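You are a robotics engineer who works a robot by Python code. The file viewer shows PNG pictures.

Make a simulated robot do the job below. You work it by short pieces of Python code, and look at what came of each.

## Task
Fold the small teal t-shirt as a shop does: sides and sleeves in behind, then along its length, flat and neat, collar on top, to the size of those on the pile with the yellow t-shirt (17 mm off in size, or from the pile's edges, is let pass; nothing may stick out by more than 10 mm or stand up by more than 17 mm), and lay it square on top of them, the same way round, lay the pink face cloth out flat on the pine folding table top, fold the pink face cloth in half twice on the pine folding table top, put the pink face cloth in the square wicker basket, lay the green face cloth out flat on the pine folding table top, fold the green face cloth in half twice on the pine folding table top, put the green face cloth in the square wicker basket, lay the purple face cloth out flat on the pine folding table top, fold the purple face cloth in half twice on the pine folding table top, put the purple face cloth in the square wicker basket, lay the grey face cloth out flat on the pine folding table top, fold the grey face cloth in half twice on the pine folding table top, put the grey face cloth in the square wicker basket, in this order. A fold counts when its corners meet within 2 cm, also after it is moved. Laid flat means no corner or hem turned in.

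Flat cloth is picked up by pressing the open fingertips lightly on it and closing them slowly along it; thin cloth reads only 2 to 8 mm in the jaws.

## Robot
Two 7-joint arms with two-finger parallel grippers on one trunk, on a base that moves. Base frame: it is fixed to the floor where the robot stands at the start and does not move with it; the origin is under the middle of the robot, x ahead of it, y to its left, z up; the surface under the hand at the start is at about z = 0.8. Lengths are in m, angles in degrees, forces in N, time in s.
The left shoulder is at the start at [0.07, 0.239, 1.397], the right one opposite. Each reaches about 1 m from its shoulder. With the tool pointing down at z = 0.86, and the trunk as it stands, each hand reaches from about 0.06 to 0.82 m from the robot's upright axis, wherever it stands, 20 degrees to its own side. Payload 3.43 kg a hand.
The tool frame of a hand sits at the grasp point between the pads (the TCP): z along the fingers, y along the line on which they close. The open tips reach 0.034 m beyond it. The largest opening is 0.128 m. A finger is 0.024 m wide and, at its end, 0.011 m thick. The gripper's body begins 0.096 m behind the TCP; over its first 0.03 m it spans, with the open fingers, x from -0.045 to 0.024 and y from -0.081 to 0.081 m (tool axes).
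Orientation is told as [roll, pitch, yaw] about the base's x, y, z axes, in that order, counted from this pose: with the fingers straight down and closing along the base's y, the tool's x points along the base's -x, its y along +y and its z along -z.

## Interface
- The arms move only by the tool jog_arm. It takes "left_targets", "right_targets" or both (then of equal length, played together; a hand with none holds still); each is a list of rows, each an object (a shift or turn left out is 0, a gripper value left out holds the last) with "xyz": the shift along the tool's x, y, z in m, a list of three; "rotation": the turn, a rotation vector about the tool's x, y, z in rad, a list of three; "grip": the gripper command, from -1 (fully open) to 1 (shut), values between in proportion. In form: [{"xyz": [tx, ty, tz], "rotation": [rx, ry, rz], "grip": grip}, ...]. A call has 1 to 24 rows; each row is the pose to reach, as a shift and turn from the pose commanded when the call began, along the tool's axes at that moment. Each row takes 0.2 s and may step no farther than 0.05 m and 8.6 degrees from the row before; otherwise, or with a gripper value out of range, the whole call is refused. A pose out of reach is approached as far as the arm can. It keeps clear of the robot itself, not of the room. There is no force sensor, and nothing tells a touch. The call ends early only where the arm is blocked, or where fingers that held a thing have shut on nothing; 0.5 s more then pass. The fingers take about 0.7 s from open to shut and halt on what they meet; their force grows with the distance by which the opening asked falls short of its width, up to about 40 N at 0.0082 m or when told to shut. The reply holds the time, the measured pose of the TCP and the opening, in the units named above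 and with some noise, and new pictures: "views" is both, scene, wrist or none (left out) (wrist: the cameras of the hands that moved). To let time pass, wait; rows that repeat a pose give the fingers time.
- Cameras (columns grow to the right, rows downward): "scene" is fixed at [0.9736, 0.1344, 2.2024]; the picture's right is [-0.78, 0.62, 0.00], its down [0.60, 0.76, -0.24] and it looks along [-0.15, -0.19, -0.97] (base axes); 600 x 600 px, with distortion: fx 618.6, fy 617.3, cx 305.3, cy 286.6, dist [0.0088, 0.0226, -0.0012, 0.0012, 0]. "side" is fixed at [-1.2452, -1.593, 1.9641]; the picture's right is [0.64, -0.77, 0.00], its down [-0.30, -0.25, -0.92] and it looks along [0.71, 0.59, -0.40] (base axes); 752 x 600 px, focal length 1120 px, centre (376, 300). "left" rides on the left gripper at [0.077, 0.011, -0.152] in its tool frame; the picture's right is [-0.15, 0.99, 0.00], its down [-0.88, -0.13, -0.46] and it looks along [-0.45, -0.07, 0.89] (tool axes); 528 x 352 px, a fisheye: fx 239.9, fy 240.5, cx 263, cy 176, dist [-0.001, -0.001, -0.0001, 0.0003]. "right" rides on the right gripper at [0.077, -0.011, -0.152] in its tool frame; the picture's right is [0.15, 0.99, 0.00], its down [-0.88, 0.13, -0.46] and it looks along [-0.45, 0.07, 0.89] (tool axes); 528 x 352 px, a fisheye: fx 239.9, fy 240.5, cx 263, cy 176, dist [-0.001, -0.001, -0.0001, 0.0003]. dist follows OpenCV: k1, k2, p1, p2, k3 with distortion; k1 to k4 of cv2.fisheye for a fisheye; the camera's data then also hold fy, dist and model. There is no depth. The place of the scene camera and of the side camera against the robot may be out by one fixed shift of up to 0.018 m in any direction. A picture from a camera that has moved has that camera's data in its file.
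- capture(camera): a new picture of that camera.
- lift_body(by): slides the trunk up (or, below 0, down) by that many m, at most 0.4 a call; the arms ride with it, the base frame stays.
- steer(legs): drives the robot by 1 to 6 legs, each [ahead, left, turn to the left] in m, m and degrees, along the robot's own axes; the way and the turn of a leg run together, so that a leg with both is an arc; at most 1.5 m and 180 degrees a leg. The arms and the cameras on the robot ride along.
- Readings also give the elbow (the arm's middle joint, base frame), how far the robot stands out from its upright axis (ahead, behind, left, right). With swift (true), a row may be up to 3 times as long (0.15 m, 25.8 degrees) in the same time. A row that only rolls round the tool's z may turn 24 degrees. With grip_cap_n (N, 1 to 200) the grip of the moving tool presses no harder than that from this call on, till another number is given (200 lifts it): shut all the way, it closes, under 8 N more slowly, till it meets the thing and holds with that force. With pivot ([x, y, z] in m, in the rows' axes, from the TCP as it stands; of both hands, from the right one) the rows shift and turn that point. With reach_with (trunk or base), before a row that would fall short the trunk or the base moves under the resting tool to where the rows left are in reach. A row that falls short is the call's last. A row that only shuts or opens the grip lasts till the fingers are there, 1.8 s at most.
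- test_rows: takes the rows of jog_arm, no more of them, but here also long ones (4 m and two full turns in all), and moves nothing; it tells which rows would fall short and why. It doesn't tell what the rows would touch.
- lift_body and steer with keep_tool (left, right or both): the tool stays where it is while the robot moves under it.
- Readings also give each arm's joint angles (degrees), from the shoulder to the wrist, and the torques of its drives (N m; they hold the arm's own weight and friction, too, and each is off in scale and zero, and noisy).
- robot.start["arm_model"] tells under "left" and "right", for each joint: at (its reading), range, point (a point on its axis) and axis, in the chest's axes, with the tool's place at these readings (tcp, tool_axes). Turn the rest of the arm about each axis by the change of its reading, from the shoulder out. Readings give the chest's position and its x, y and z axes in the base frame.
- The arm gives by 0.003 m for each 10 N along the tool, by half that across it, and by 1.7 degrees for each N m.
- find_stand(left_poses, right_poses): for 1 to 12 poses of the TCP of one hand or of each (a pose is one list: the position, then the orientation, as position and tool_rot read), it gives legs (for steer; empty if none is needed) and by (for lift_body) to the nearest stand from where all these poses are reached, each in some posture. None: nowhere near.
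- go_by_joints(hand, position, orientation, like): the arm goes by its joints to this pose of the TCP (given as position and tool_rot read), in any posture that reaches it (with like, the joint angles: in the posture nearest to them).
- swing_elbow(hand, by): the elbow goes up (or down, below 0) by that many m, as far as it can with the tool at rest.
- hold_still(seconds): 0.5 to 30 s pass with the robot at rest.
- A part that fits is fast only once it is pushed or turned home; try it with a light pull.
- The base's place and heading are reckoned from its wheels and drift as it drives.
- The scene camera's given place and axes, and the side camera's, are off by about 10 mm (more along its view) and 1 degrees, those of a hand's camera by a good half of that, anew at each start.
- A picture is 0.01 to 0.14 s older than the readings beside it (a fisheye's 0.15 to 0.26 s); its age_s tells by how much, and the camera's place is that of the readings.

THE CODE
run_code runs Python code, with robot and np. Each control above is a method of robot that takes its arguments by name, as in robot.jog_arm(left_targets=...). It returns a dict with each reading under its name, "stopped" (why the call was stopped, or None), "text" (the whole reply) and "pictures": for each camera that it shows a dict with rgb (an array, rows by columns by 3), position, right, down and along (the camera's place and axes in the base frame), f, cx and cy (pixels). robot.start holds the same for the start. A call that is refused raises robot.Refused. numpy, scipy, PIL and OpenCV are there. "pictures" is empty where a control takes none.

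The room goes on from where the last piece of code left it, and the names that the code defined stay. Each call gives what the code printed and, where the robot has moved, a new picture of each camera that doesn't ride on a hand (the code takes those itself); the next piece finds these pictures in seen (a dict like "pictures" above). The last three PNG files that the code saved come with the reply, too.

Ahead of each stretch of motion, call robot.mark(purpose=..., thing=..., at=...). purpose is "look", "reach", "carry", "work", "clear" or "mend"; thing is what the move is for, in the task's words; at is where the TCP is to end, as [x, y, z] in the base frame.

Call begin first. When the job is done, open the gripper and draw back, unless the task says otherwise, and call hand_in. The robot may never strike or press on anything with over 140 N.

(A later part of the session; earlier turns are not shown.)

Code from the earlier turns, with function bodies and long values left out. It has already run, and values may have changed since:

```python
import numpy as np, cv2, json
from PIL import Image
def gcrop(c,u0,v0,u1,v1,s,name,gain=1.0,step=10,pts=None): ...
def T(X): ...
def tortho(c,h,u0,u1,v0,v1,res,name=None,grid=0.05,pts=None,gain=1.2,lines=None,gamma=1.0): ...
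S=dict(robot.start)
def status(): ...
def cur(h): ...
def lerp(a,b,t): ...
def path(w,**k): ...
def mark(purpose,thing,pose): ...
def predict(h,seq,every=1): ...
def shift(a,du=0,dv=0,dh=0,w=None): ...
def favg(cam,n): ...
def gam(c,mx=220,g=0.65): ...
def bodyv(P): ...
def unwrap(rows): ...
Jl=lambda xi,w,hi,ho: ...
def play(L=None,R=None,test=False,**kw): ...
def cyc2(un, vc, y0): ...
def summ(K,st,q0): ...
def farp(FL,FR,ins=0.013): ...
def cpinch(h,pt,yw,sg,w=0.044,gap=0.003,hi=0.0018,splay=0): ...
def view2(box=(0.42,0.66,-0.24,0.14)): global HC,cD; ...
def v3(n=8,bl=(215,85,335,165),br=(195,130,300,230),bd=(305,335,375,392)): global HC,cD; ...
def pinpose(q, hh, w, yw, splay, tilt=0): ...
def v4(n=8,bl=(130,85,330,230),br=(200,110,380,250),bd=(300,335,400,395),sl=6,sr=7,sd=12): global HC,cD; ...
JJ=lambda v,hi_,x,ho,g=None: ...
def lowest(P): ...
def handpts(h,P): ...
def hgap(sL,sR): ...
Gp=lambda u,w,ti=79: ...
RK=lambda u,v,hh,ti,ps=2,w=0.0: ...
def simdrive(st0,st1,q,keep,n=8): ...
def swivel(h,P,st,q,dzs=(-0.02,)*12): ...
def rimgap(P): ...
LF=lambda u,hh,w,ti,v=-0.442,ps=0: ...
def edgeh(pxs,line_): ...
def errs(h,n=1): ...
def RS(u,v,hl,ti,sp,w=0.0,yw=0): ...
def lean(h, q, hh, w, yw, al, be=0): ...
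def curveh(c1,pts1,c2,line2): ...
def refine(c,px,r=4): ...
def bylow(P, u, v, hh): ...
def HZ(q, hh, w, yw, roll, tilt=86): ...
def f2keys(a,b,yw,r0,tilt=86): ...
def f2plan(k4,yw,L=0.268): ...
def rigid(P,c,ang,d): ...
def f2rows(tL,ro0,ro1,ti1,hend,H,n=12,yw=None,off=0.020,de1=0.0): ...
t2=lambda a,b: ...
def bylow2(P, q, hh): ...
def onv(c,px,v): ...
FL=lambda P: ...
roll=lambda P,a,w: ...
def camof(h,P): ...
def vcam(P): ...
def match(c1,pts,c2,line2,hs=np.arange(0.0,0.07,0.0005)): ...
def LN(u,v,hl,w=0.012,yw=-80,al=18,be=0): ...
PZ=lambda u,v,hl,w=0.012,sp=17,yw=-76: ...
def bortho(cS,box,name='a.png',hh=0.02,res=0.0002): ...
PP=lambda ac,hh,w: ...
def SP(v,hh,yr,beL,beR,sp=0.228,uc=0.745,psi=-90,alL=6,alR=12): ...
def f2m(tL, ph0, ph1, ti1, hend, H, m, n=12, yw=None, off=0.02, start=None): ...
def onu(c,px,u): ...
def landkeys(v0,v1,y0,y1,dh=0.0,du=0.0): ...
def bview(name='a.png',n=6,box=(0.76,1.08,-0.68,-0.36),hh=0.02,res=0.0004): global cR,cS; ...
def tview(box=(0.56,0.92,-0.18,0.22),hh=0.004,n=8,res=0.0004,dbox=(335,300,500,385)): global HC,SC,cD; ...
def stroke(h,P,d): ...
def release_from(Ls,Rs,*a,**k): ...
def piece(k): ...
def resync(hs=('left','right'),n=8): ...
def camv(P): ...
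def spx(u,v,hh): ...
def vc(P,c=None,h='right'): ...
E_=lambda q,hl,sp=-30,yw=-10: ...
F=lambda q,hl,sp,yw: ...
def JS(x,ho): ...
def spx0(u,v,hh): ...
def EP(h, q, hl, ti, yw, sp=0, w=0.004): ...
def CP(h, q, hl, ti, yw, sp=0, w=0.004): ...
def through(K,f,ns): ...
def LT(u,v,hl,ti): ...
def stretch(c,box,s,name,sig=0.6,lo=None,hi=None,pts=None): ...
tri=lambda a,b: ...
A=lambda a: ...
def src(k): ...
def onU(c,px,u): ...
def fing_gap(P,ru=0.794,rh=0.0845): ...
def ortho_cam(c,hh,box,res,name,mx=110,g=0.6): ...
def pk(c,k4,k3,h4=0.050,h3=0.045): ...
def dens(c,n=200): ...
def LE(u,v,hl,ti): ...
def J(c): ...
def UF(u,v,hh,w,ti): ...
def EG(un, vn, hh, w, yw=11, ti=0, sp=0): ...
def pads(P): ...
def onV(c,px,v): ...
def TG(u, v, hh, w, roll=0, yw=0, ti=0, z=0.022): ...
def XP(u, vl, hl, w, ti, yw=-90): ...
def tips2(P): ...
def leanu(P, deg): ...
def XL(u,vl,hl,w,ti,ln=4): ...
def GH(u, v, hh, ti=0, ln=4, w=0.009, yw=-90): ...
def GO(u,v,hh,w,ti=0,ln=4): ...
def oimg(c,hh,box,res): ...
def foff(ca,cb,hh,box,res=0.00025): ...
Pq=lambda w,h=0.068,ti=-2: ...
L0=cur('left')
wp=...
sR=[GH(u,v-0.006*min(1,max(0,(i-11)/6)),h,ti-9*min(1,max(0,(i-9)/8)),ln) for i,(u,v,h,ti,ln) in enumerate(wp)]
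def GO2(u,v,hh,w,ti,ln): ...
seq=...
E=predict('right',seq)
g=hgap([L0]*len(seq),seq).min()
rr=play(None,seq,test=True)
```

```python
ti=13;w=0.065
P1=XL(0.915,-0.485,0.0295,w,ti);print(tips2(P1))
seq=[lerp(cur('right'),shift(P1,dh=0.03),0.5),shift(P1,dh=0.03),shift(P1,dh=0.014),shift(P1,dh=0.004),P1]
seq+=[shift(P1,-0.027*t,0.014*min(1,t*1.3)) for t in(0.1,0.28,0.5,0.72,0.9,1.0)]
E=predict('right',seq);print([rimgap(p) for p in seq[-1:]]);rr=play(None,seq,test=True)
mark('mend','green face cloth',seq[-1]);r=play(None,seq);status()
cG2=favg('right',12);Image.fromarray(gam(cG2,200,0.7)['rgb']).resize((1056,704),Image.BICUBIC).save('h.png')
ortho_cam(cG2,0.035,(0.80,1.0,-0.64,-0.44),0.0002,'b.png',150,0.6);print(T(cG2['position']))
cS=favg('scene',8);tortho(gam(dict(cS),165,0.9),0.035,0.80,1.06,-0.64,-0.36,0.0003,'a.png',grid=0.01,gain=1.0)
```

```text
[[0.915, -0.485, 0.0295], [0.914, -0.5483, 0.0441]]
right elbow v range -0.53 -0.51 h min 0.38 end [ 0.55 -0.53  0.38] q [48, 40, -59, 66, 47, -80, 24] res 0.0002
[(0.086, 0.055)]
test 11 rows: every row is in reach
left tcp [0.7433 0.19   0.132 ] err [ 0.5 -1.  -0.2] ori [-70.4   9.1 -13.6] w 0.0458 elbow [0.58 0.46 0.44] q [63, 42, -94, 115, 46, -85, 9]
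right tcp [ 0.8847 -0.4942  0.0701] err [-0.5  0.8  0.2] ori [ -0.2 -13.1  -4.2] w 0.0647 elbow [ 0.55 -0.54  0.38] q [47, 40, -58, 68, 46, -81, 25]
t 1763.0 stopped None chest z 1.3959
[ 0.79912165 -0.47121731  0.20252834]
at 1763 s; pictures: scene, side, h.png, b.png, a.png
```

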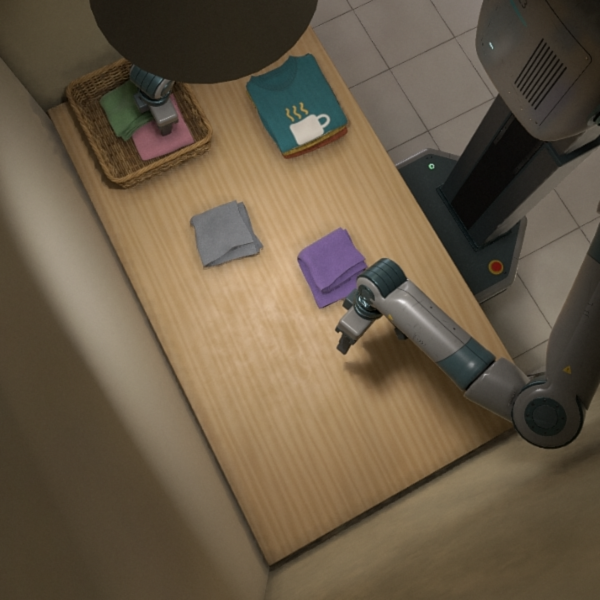

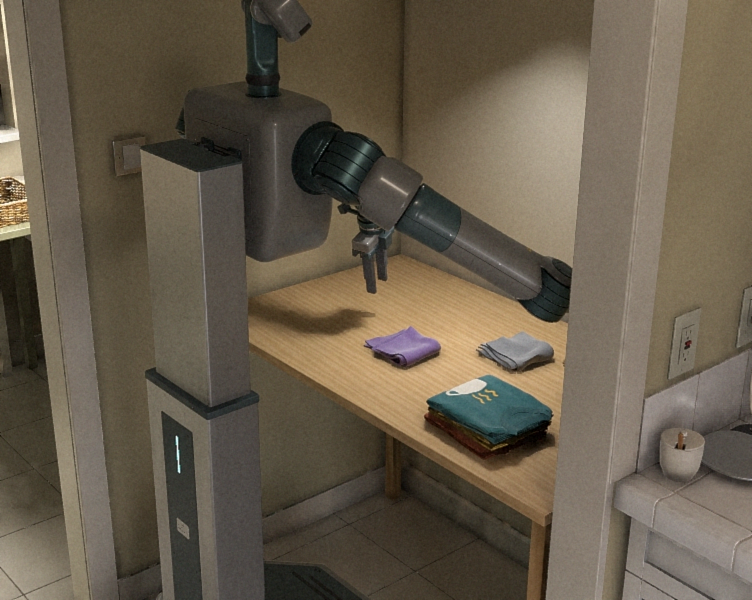

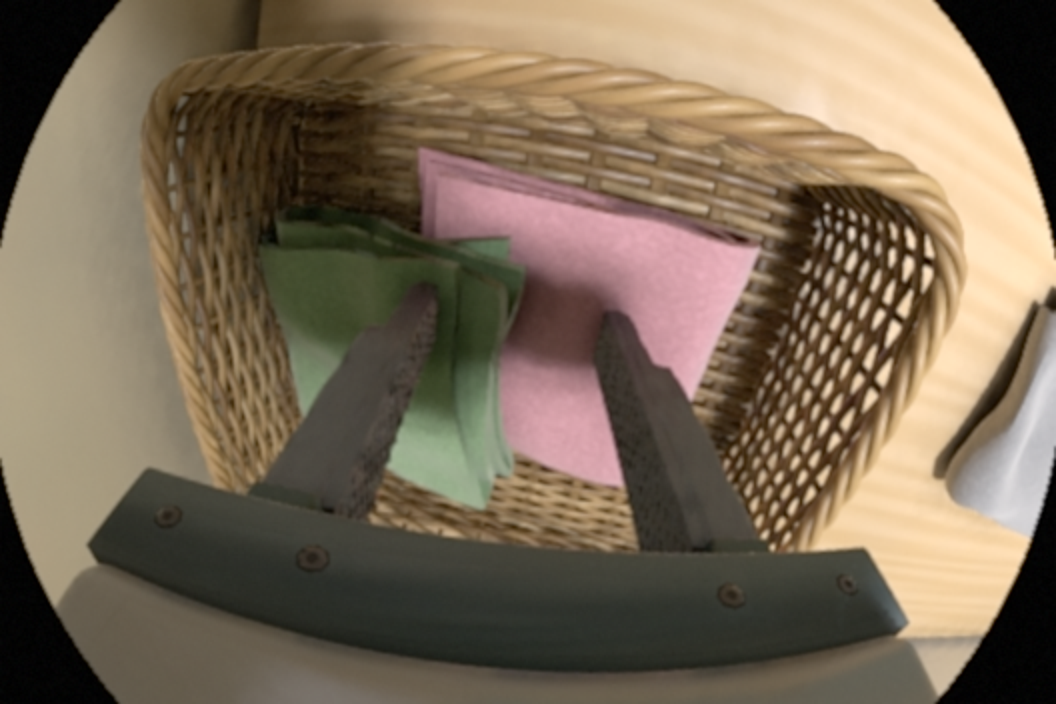

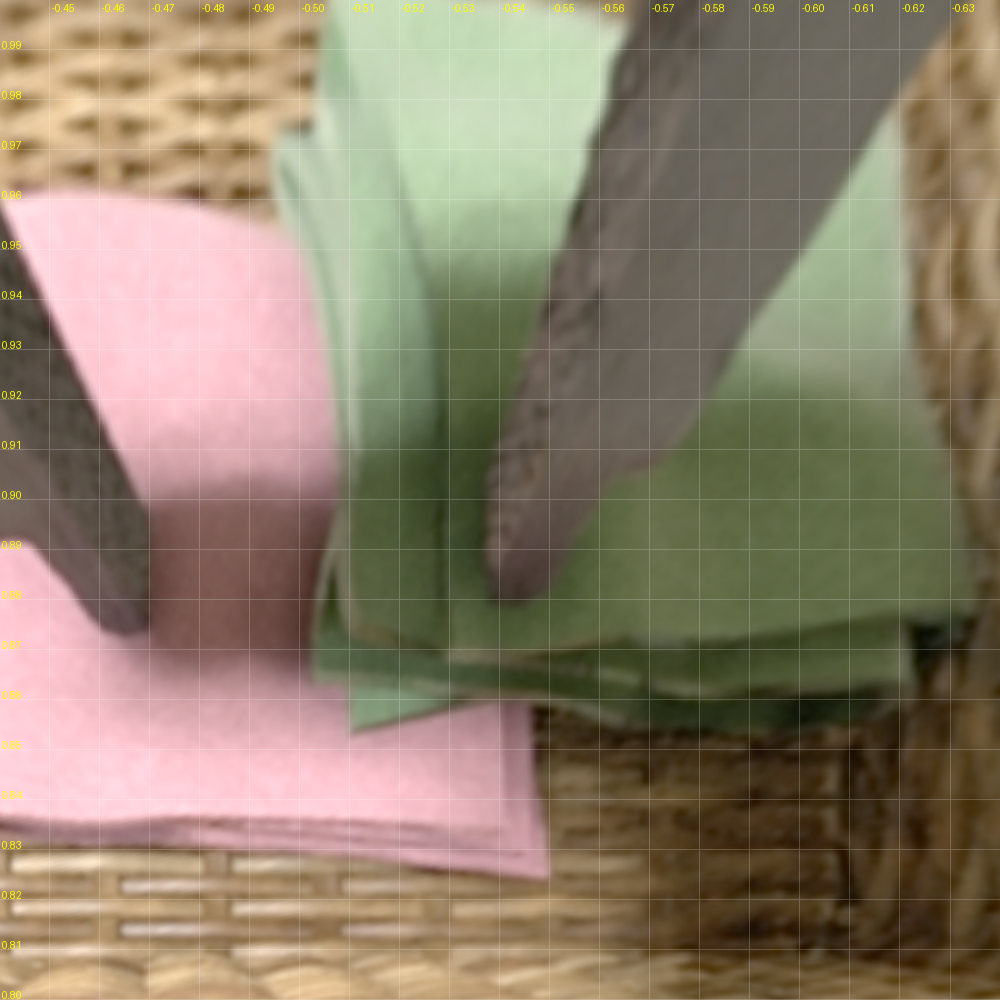

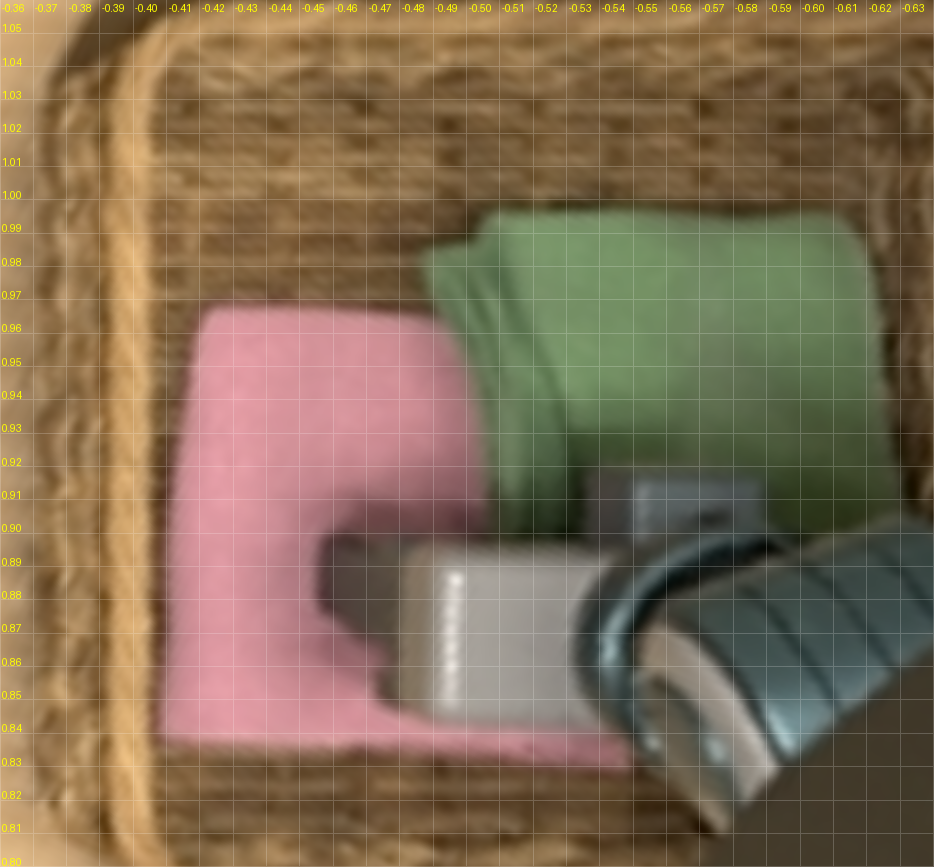

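```python
def XY(u,vl,hl,ur,vr,hr,ln=4):
    # pose from both inner tip edges
    d=np.array([ur-u,vr-vl,hr-hl]);w=np.linalg.norm(d);ti=np.degrees(np.arcsin(d[2]/w));yw=np.degrees(np.arctan2(d[0],-d[1]))
    P=XL(u,vl,hl,w,ti,ln);t=tips2(P);d0=np.array(t[1])-np.array(t[0]);yw-=np.degrees(np.arctan2(d0[0],-d0[1]))
    return rigid(P,(u,vl),yw,(0,0))
t=tips2(cur('right'));print(t)
uL,vL,hL=t[0];uR,vR,hR=t[1]
seq=[XY(uL,vL,hL,uR-0.005*s,vR+0.016*s,0.0452) for s in(0.25,0.5,0.75,1.0)]
for P in seq: print(tips2(P),round(P[2],4))
mark('mend','green face cloth',seq[-1]);r=play(None,seq);status()
cG3=favg('right',12)
ortho_cam(cG3,0.035,(0.80,1.0,-0.64,-0.44),0.0002,'b.png',130,0.55);print(T(cG3['position']))
```

```text
[[0.888, -0.471, 0.0295], [0.887, -0.5343, 0.0441]]
[[0.888, -0.471, 0.0295], [0.8857, -0.5303, 0.0452]] 0.0614
[[0.888, -0.471, 0.0295], [0.8845, -0.5263, 0.0452]] 0.0576
[[0.888, -0.471, 0.0295], [0.8832, -0.5223, 0.0452]] 0.0539
[[0.888, -0.471, 0.0295], [0.882, -0.5183, 0.0452]] 0.0502
left tcp [0.7434 0.1899 0.132 ] err [ 0.5 -1.1 -0.2] ori [-70.4   9.1 -13.6] w 0.0458 elbow [0.58 0.46 0.44] q [63, 42, -94, 115, 46, -85, 9]
right tcp [ 0.8827 -0.4838  0.0704] err [-1.2  0.   0.8] ori [ -6.2 -18.6  -2.2] w 0.0499 elbow [ 0.56 -0.52  0.37] q [48, 38, -59, 68, 41, -86, 33]
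t 1764.2 stopped None chest z 1.3959
[ 0.80151639 -0.43983491  0.20009132]
at 1764 s; pictures: scene, side, b.png
```

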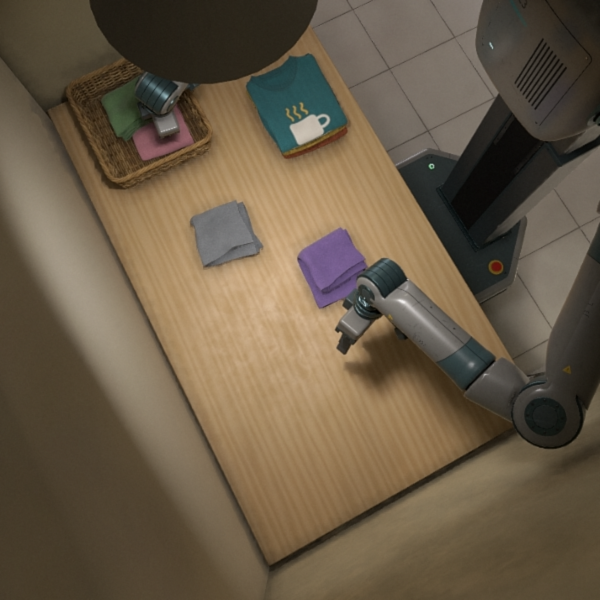

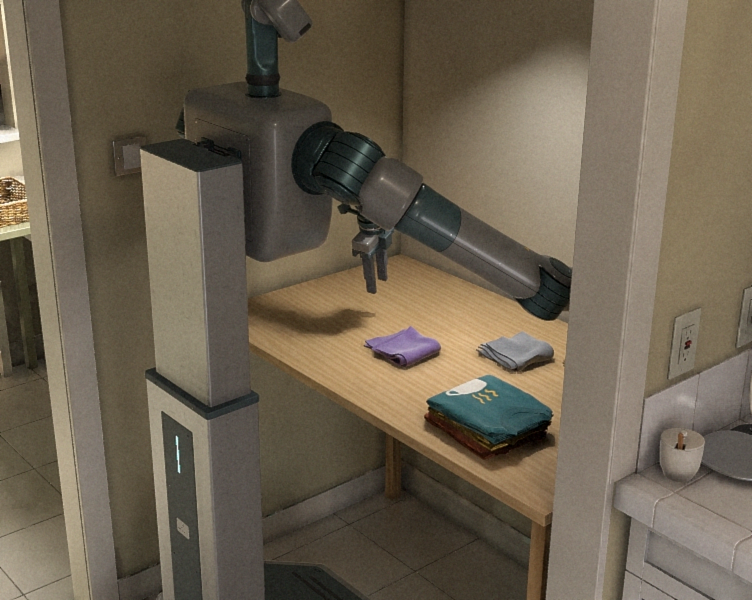

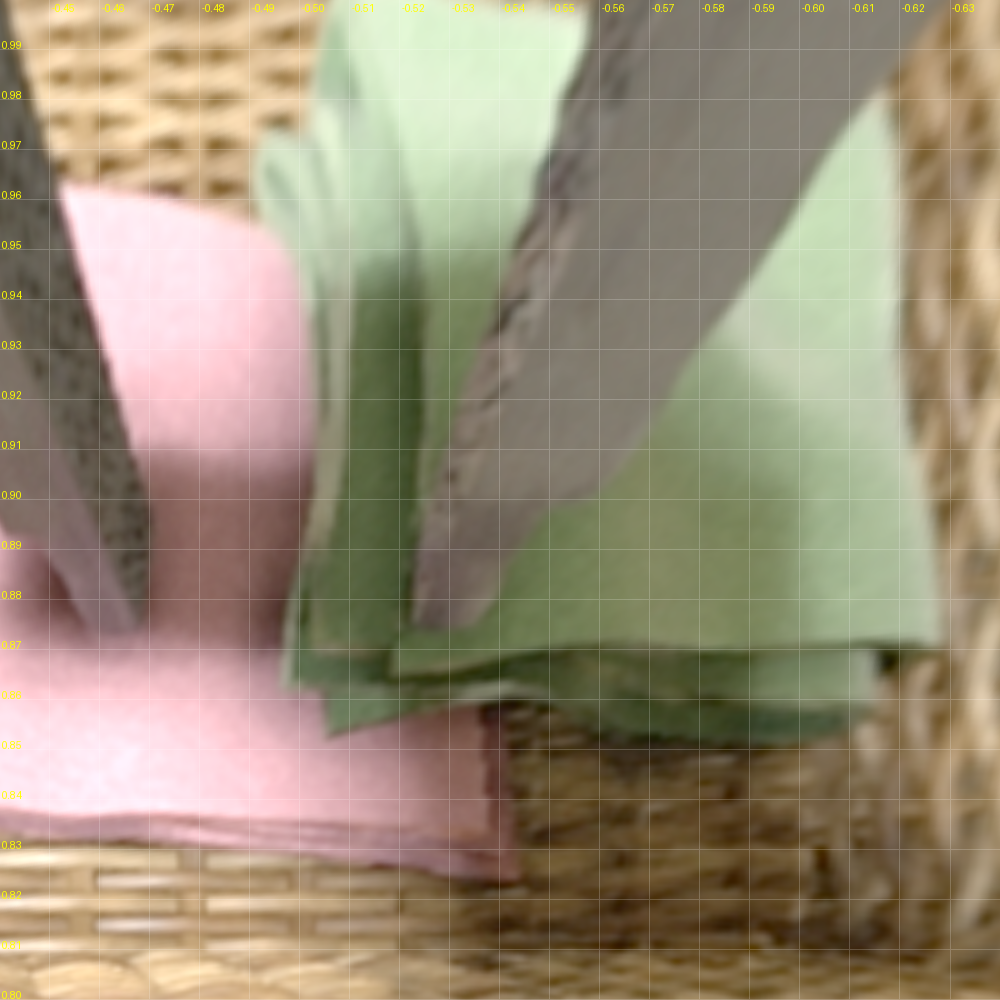

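```python
def RT1(ur,vr,hr,w=0.05,ti=12,yw=-3):
    P=XL(0.9,-0.47,0.04,w,ti);P=rigid(P,(0.9,-0.47),yw,(0,0));t=tips2(P)[1];return shift(P,ur-t[0],vr-t[1],hr-t[2])
P0=cur('right')
seq=[shift(P0,dh=0.006),lerp(shift(P0,dh=0.016),RT1(0.893,-0.536,0.061),0.4),RT1(0.893,-0.534,0.061)]
r=play(None,seq);status()
cG4=favg('right',12);ortho_cam(cG4,0.04,(0.81,0.93,-0.60,-0.46),0.00014,'b.png',130,0.55);print(T(cG4['position']),tips2(cur('right')))
```

```text
left tcp [0.7434 0.1898 0.132 ] err [ 0.5 -1.2 -0.2] ori [-70.4   9.1 -13.6] w 0.0458 elbow [0.58 0.46 0.44] q [63, 42, -94, 115, 46, -85, 9]
right tcp [ 0.8921 -0.5028  0.0881] err [-0.6 -0.3 -0.9] ori [ -3.  -12.2  -3.3] w 0.0499 elbow [ 0.55 -0.54  0.38] q [49, 40, -56, 67, 48, -83, 25]
t 1766.0 stopped None chest z 1.3959
[ 0.80853922 -0.47797305  0.22153158] [[0.8963, -0.4852, 0.0506], [0.893, -0.534, 0.061]]
at 1766 s; pictures: scene, side, b.png
```

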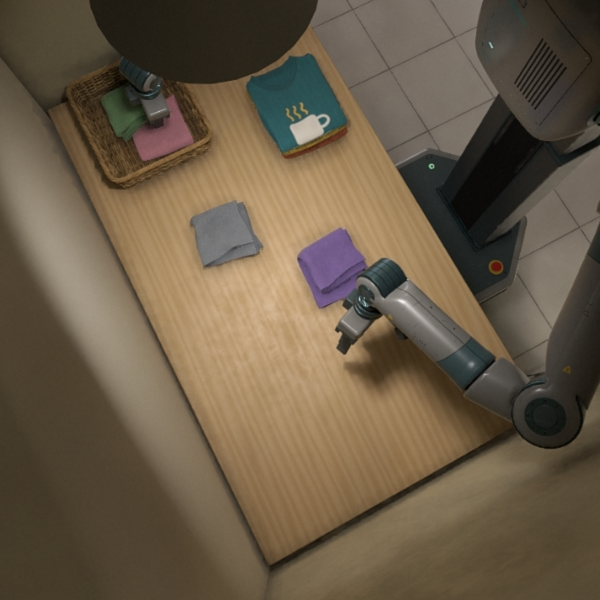

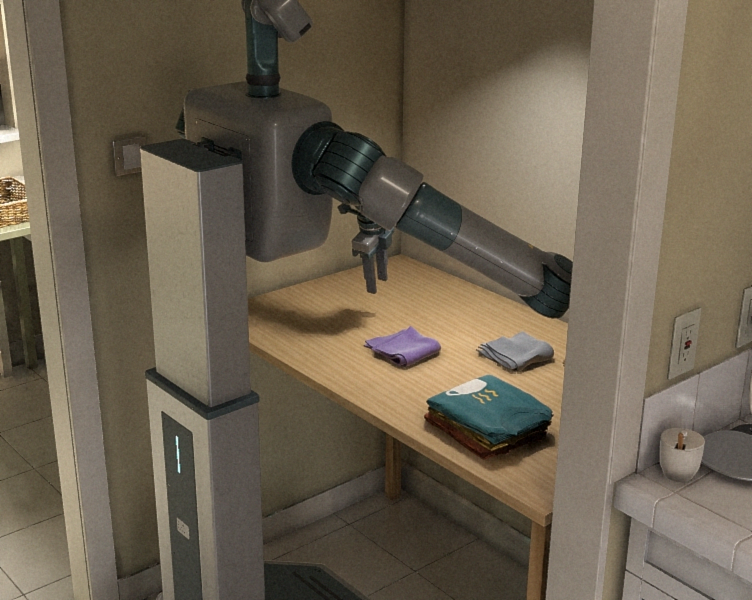

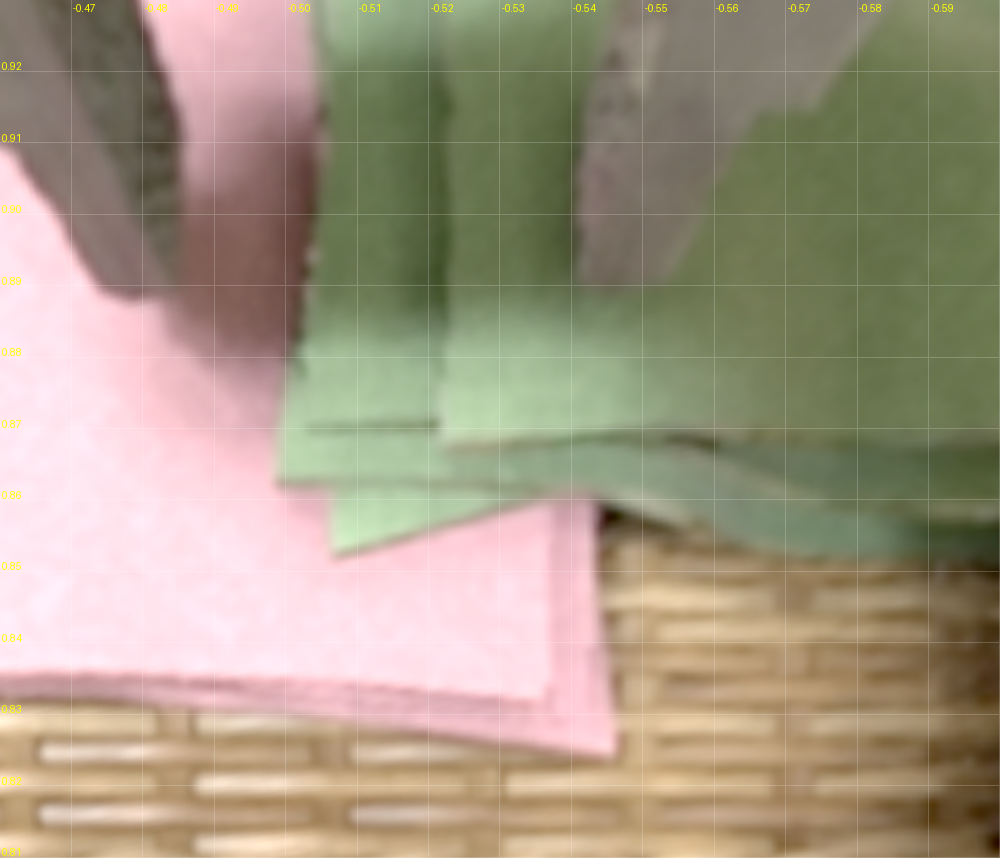

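```python
A0=XY(0.892,-0.479,0.0295,0.900,-0.539,0.0458)
seq=[lerp(cur('right'),shift(A0,dh=0.013),0.55),shift(A0,dh=0.011),shift(A0,dh=0.003),A0]+[XY(0.892,-0.479,0.0295,0.900-0.014*s,-0.539+0.017*s,0.0458) for s in(0.2,0.4,0.6,0.8,1.0)]
Pe=seq[-1];seq+=[shift(Pe,dh=0.005),shift(Pe,0,-0.002,0.017)]
for P in seq: print(tips2(P),round(P[2],4))
predict('right',seq)
mark('mend','green face cloth',Pe);r=play(None,seq);status()
cG5=favg('right',12);ortho_cam(cG5,0.04,(0.81,0.93,-0.60,-0.46),0.00014,'b.png',130,0.55);print(T(cG5['position']))
```

```text
[[0.8942, -0.4817, 0.0462], [0.8965, -0.537, 0.0597]] 0.057
[[0.892, -0.479, 0.0405], [0.9, -0.539, 0.0568]] 0.0627
[[0.892, -0.479, 0.0325], [0.9, -0.539, 0.0488]] 0.0627
[[0.892, -0.479, 0.0295], [0.9, -0.539, 0.0458]] 0.0627
[[0.892, -0.479, 0.0295], [0.8972, -0.5356, 0.0458]] 0.0591
[[0.892, -0.479, 0.0295], [0.8944, -0.5322, 0.0458]] 0.0557
[[0.892, -0.479, 0.0295], [0.8916, -0.5288, 0.0458]] 0.0524
[[0.892, -0.479, 0.0295], [0.8888, -0.5254, 0.0458]] 0.0493
[[0.892, -0.479, 0.0295], [0.886, -0.522, 0.0458]] 0.0464
[[0.892, -0.479, 0.0345], [0.886, -0.522, 0.0508]] 0.0464
[[0.892, -0.481, 0.0465], [0.886, -0.524, 0.0628]] 0.0464
right elbow v range -0.54 -0.5 h min 0.37 end [ 0.57 -0.51  0.38] q [50, 37, -59, 66, 40, -88, 33] res 0.0002
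left tcp [0.7434 0.19   0.132 ] err [ 0.6 -1.  -0.2] ori [-70.4   9.1 -13.6] w 0.0458 elbow [0.58 0.46 0.44] q [63, 42, -94, 115, 46, -85, 9]
right tcp [ 0.8886 -0.4907  0.0862] err [ 0.5 -0.3 -0.2] ori [ -6.6 -20.9  -1.7] w 0.0464 elbow [ 0.57 -0.52  0.38] q [50, 38, -60, 67, 40, -88, 33]
t 1769.4 stopped None chest z 1.3963
[ 0.80884438 -0.44094613  0.21449893]
at 1769 s; pictures: scene, side, b.png
```

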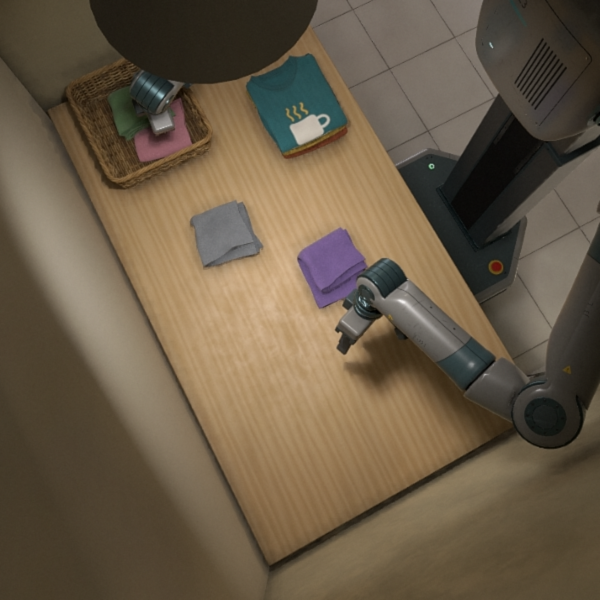

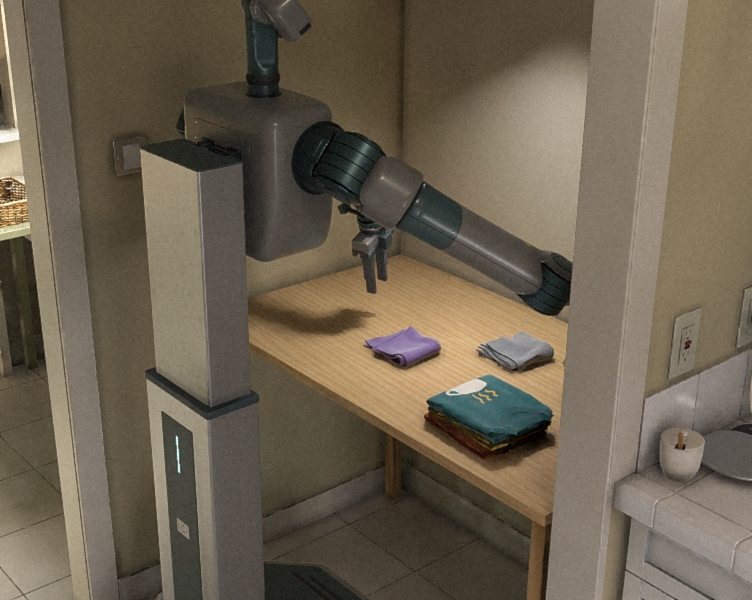

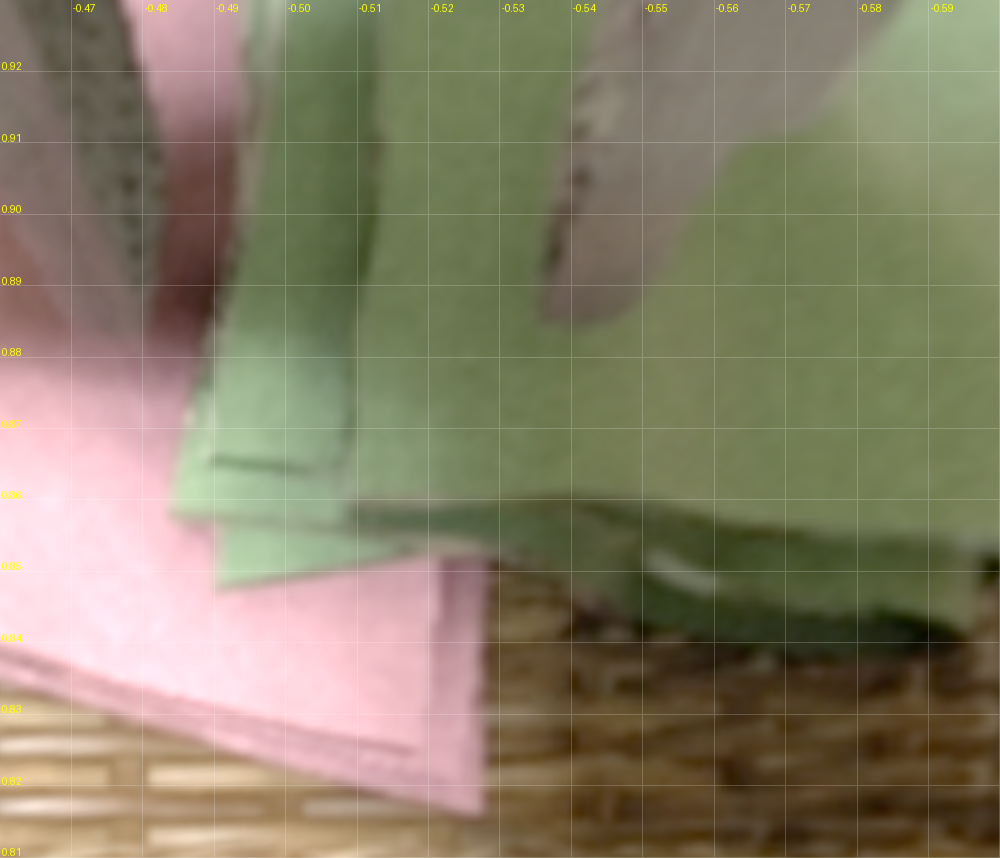

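```python
Image.fromarray(gam(cG5,170,0.6)['rgb'][40:290,110:400]).resize((1160,1000),Image.BICUBIC).save('h.png')
cS=favg('scene',10);tortho(gam(dict(cS),165,0.9),0.035,0.80,1.06,-0.64,-0.36,0.0003,'a.png',grid=0.01,gain=1.0)
```

```text
at 1769 s; pictures: h.png, a.png
```

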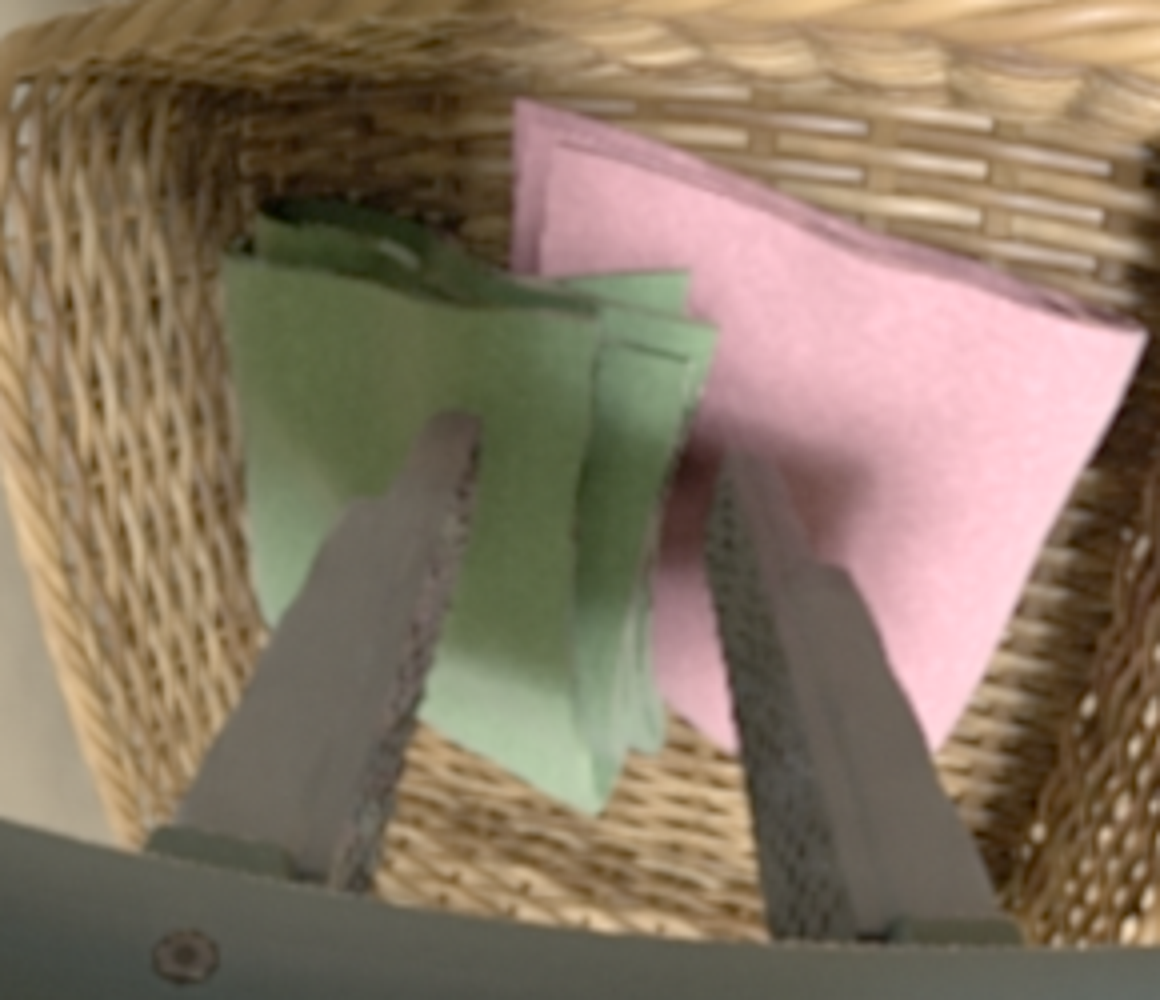

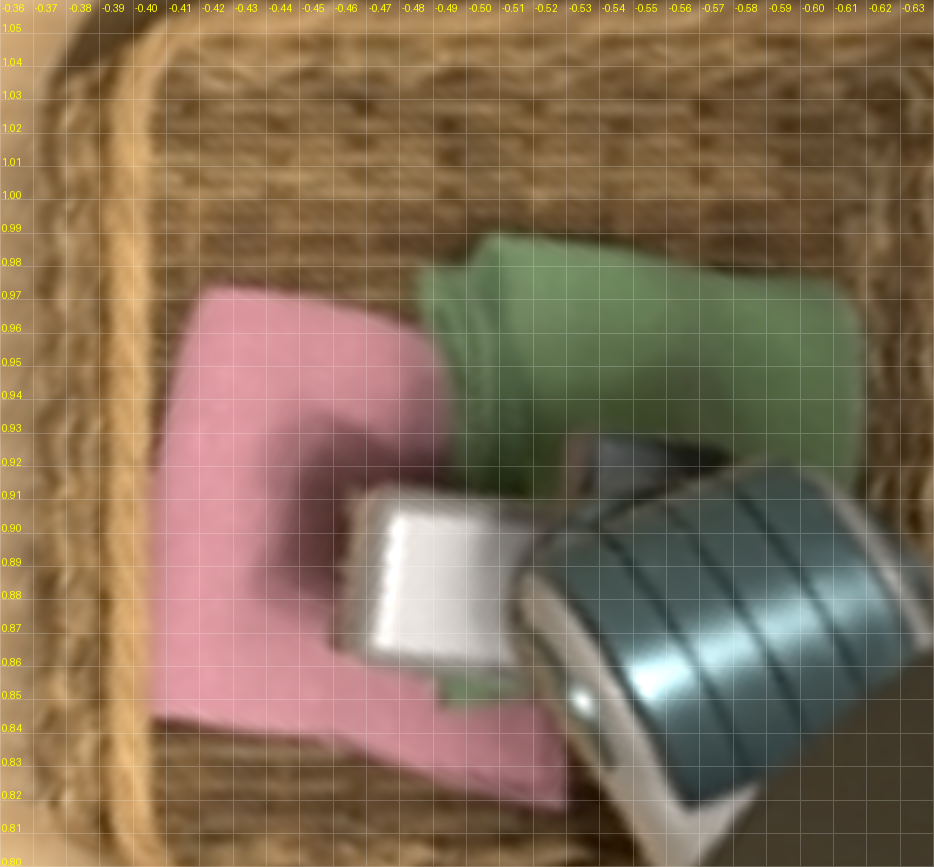

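```python
def GP(w,hr=0.0450,hl=0.0455,ur=0.886,vr=-0.528,yw=-5):
    return XY(ur-w*np.sin(np.radians(yw)),vr+w*np.cos(np.radians(yw)),hl,ur,vr,hr)
A0=GP(0.031)
seq=path([cur('right'),shift(A0,dh=0.020)],step=0.01,ang=6)+[shift(A0,dh=0.009),A0,GP(0.025),GP(0.019)]
for P in seq: print(tips2(P),round(P[2],4))
predict('right',seq)
mark('mend','green face cloth',seq[-1]);r=play(None,seq);status()
cG6=favg('right',12);gcrop(gam(cG6,110,0.55),190,80,320,220,7,'b.png',step=0);print(T(cG6['position']))
```

```text
[[0.8916, -0.4828, 0.0489], [0.8861, -0.5248, 0.0625]] 0.0445
[[0.8908, -0.4867, 0.0537], [0.8861, -0.5261, 0.0625]] 0.0406
[[0.8899, -0.4908, 0.0584], [0.8861, -0.527, 0.063]] 0.0368
[[0.8891, -0.495, 0.0632], [0.8861, -0.5277, 0.0642]] 0.0329
[[0.8887, -0.4971, 0.0655], [0.886, -0.528, 0.065]] 0.031
[[0.8887, -0.4971, 0.0545], [0.886, -0.528, 0.054]] 0.031
[[0.8887, -0.4971, 0.0455], [0.886, -0.528, 0.045]] 0.031
[[0.8881, -0.5031, 0.0455], [0.8859, -0.528, 0.045]] 0.025
[[0.8877, -0.509, 0.0455], [0.8861, -0.528, 0.045]] 0.019
right elbow v range -0.56 -0.52 h min 0.38 end [ 0.54 -0.55  0.38] q [46, 43, -50, 60, 60, -77, 14] res 0.0002
left tcp [0.7433 0.1898 0.1321] err [ 0.4 -1.2 -0.1] ori [-70.4   9.1 -13.6] w 0.0458 elbow [0.58 0.46 0.44] q [63, 42, -94, 115, 46, -85, 9]
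right tcp [ 0.8846 -0.5194  0.0792] err [ 0.2 -0.2  0. ] ori [-5.1  1.3 -4.3] w 0.0183 elbow [ 0.53 -0.55  0.38] q [45, 43, -48, 62, 60, -77, 15]
t 1771.6 stopped None chest z 1.3963
[ 0.79838491 -0.52506154  0.21316595]
at 1772 s; pictures: scene, side, b.png
```

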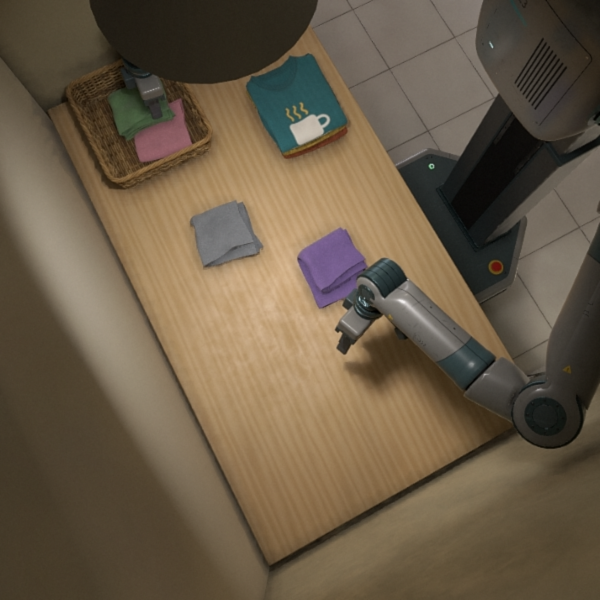

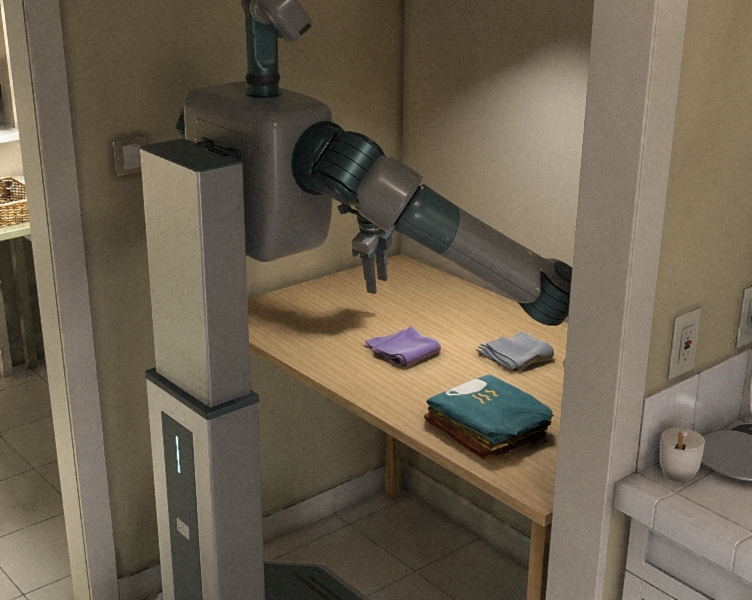

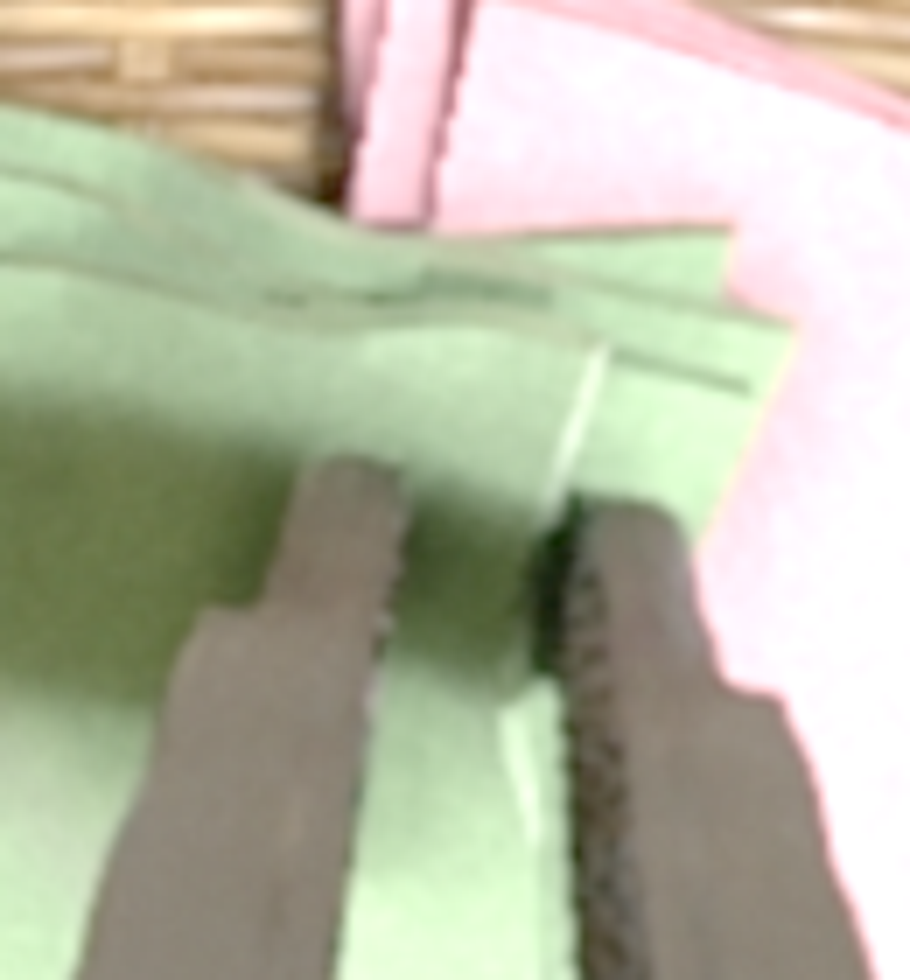

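```python
Pl=GP(0.004)
seq=[GP(0.014),(GP(0.008)[0],GP(0.008)[1],0.0),(Pl[0],Pl[1],0.0),(Pl[0],Pl[1],0.0)]
r=play(None,seq,grip_cap_n=20);w0=S['right_width'];print('width',w0)
cG7=favg('right',8);gcrop(gam(cG7,110,0.55),190,80,320,220,7,'a.png',step=0)
if 0.0012<w0<0.0075:
    P0=cur('right');seq=[shift(P0,0,0.001,0.005),shift(P0,-0.002,0.004,0.009),shift(P0,-0.004,0.008,0.010),shift(P0,-0.006,0.012,0.010)]
    r=play(None,seq,grip_cap_n=20);status()
    cG8=favg('right',12);gcrop(gam(cG8,110,0.55),190,80,320,220,7,'b.png',step=0)
    ortho_cam(cG8,0.04,(0.80,0.92,-0.60,-0.46),0.00014,'c.png',130,0.55);print(T(cG8['position']))
```

```text
width 0.0026
left tcp [0.7434 0.1896 0.1321] err [ 0.6 -1.4 -0.1] ori [-70.4   9.1 -13.6] w 0.0458 elbow [0.58 0.46 0.44] q [63, 42, -94, 114, 46, -85, 9]
right tcp [ 0.8783 -0.5191  0.0885] err [ 0.8 -1.1 -0.4] ori [-5.   6.7 -4.5] w 0.0029 elbow [ 0.52 -0.57  0.39] q [45, 45, -47, 62, 66, -77, 12]
t 1774.1 stopped None chest z 1.3964
[ 0.79184281 -0.53815303  0.22127602]
at 1774 s; pictures: scene, side, a.png, b.png, c.png
```

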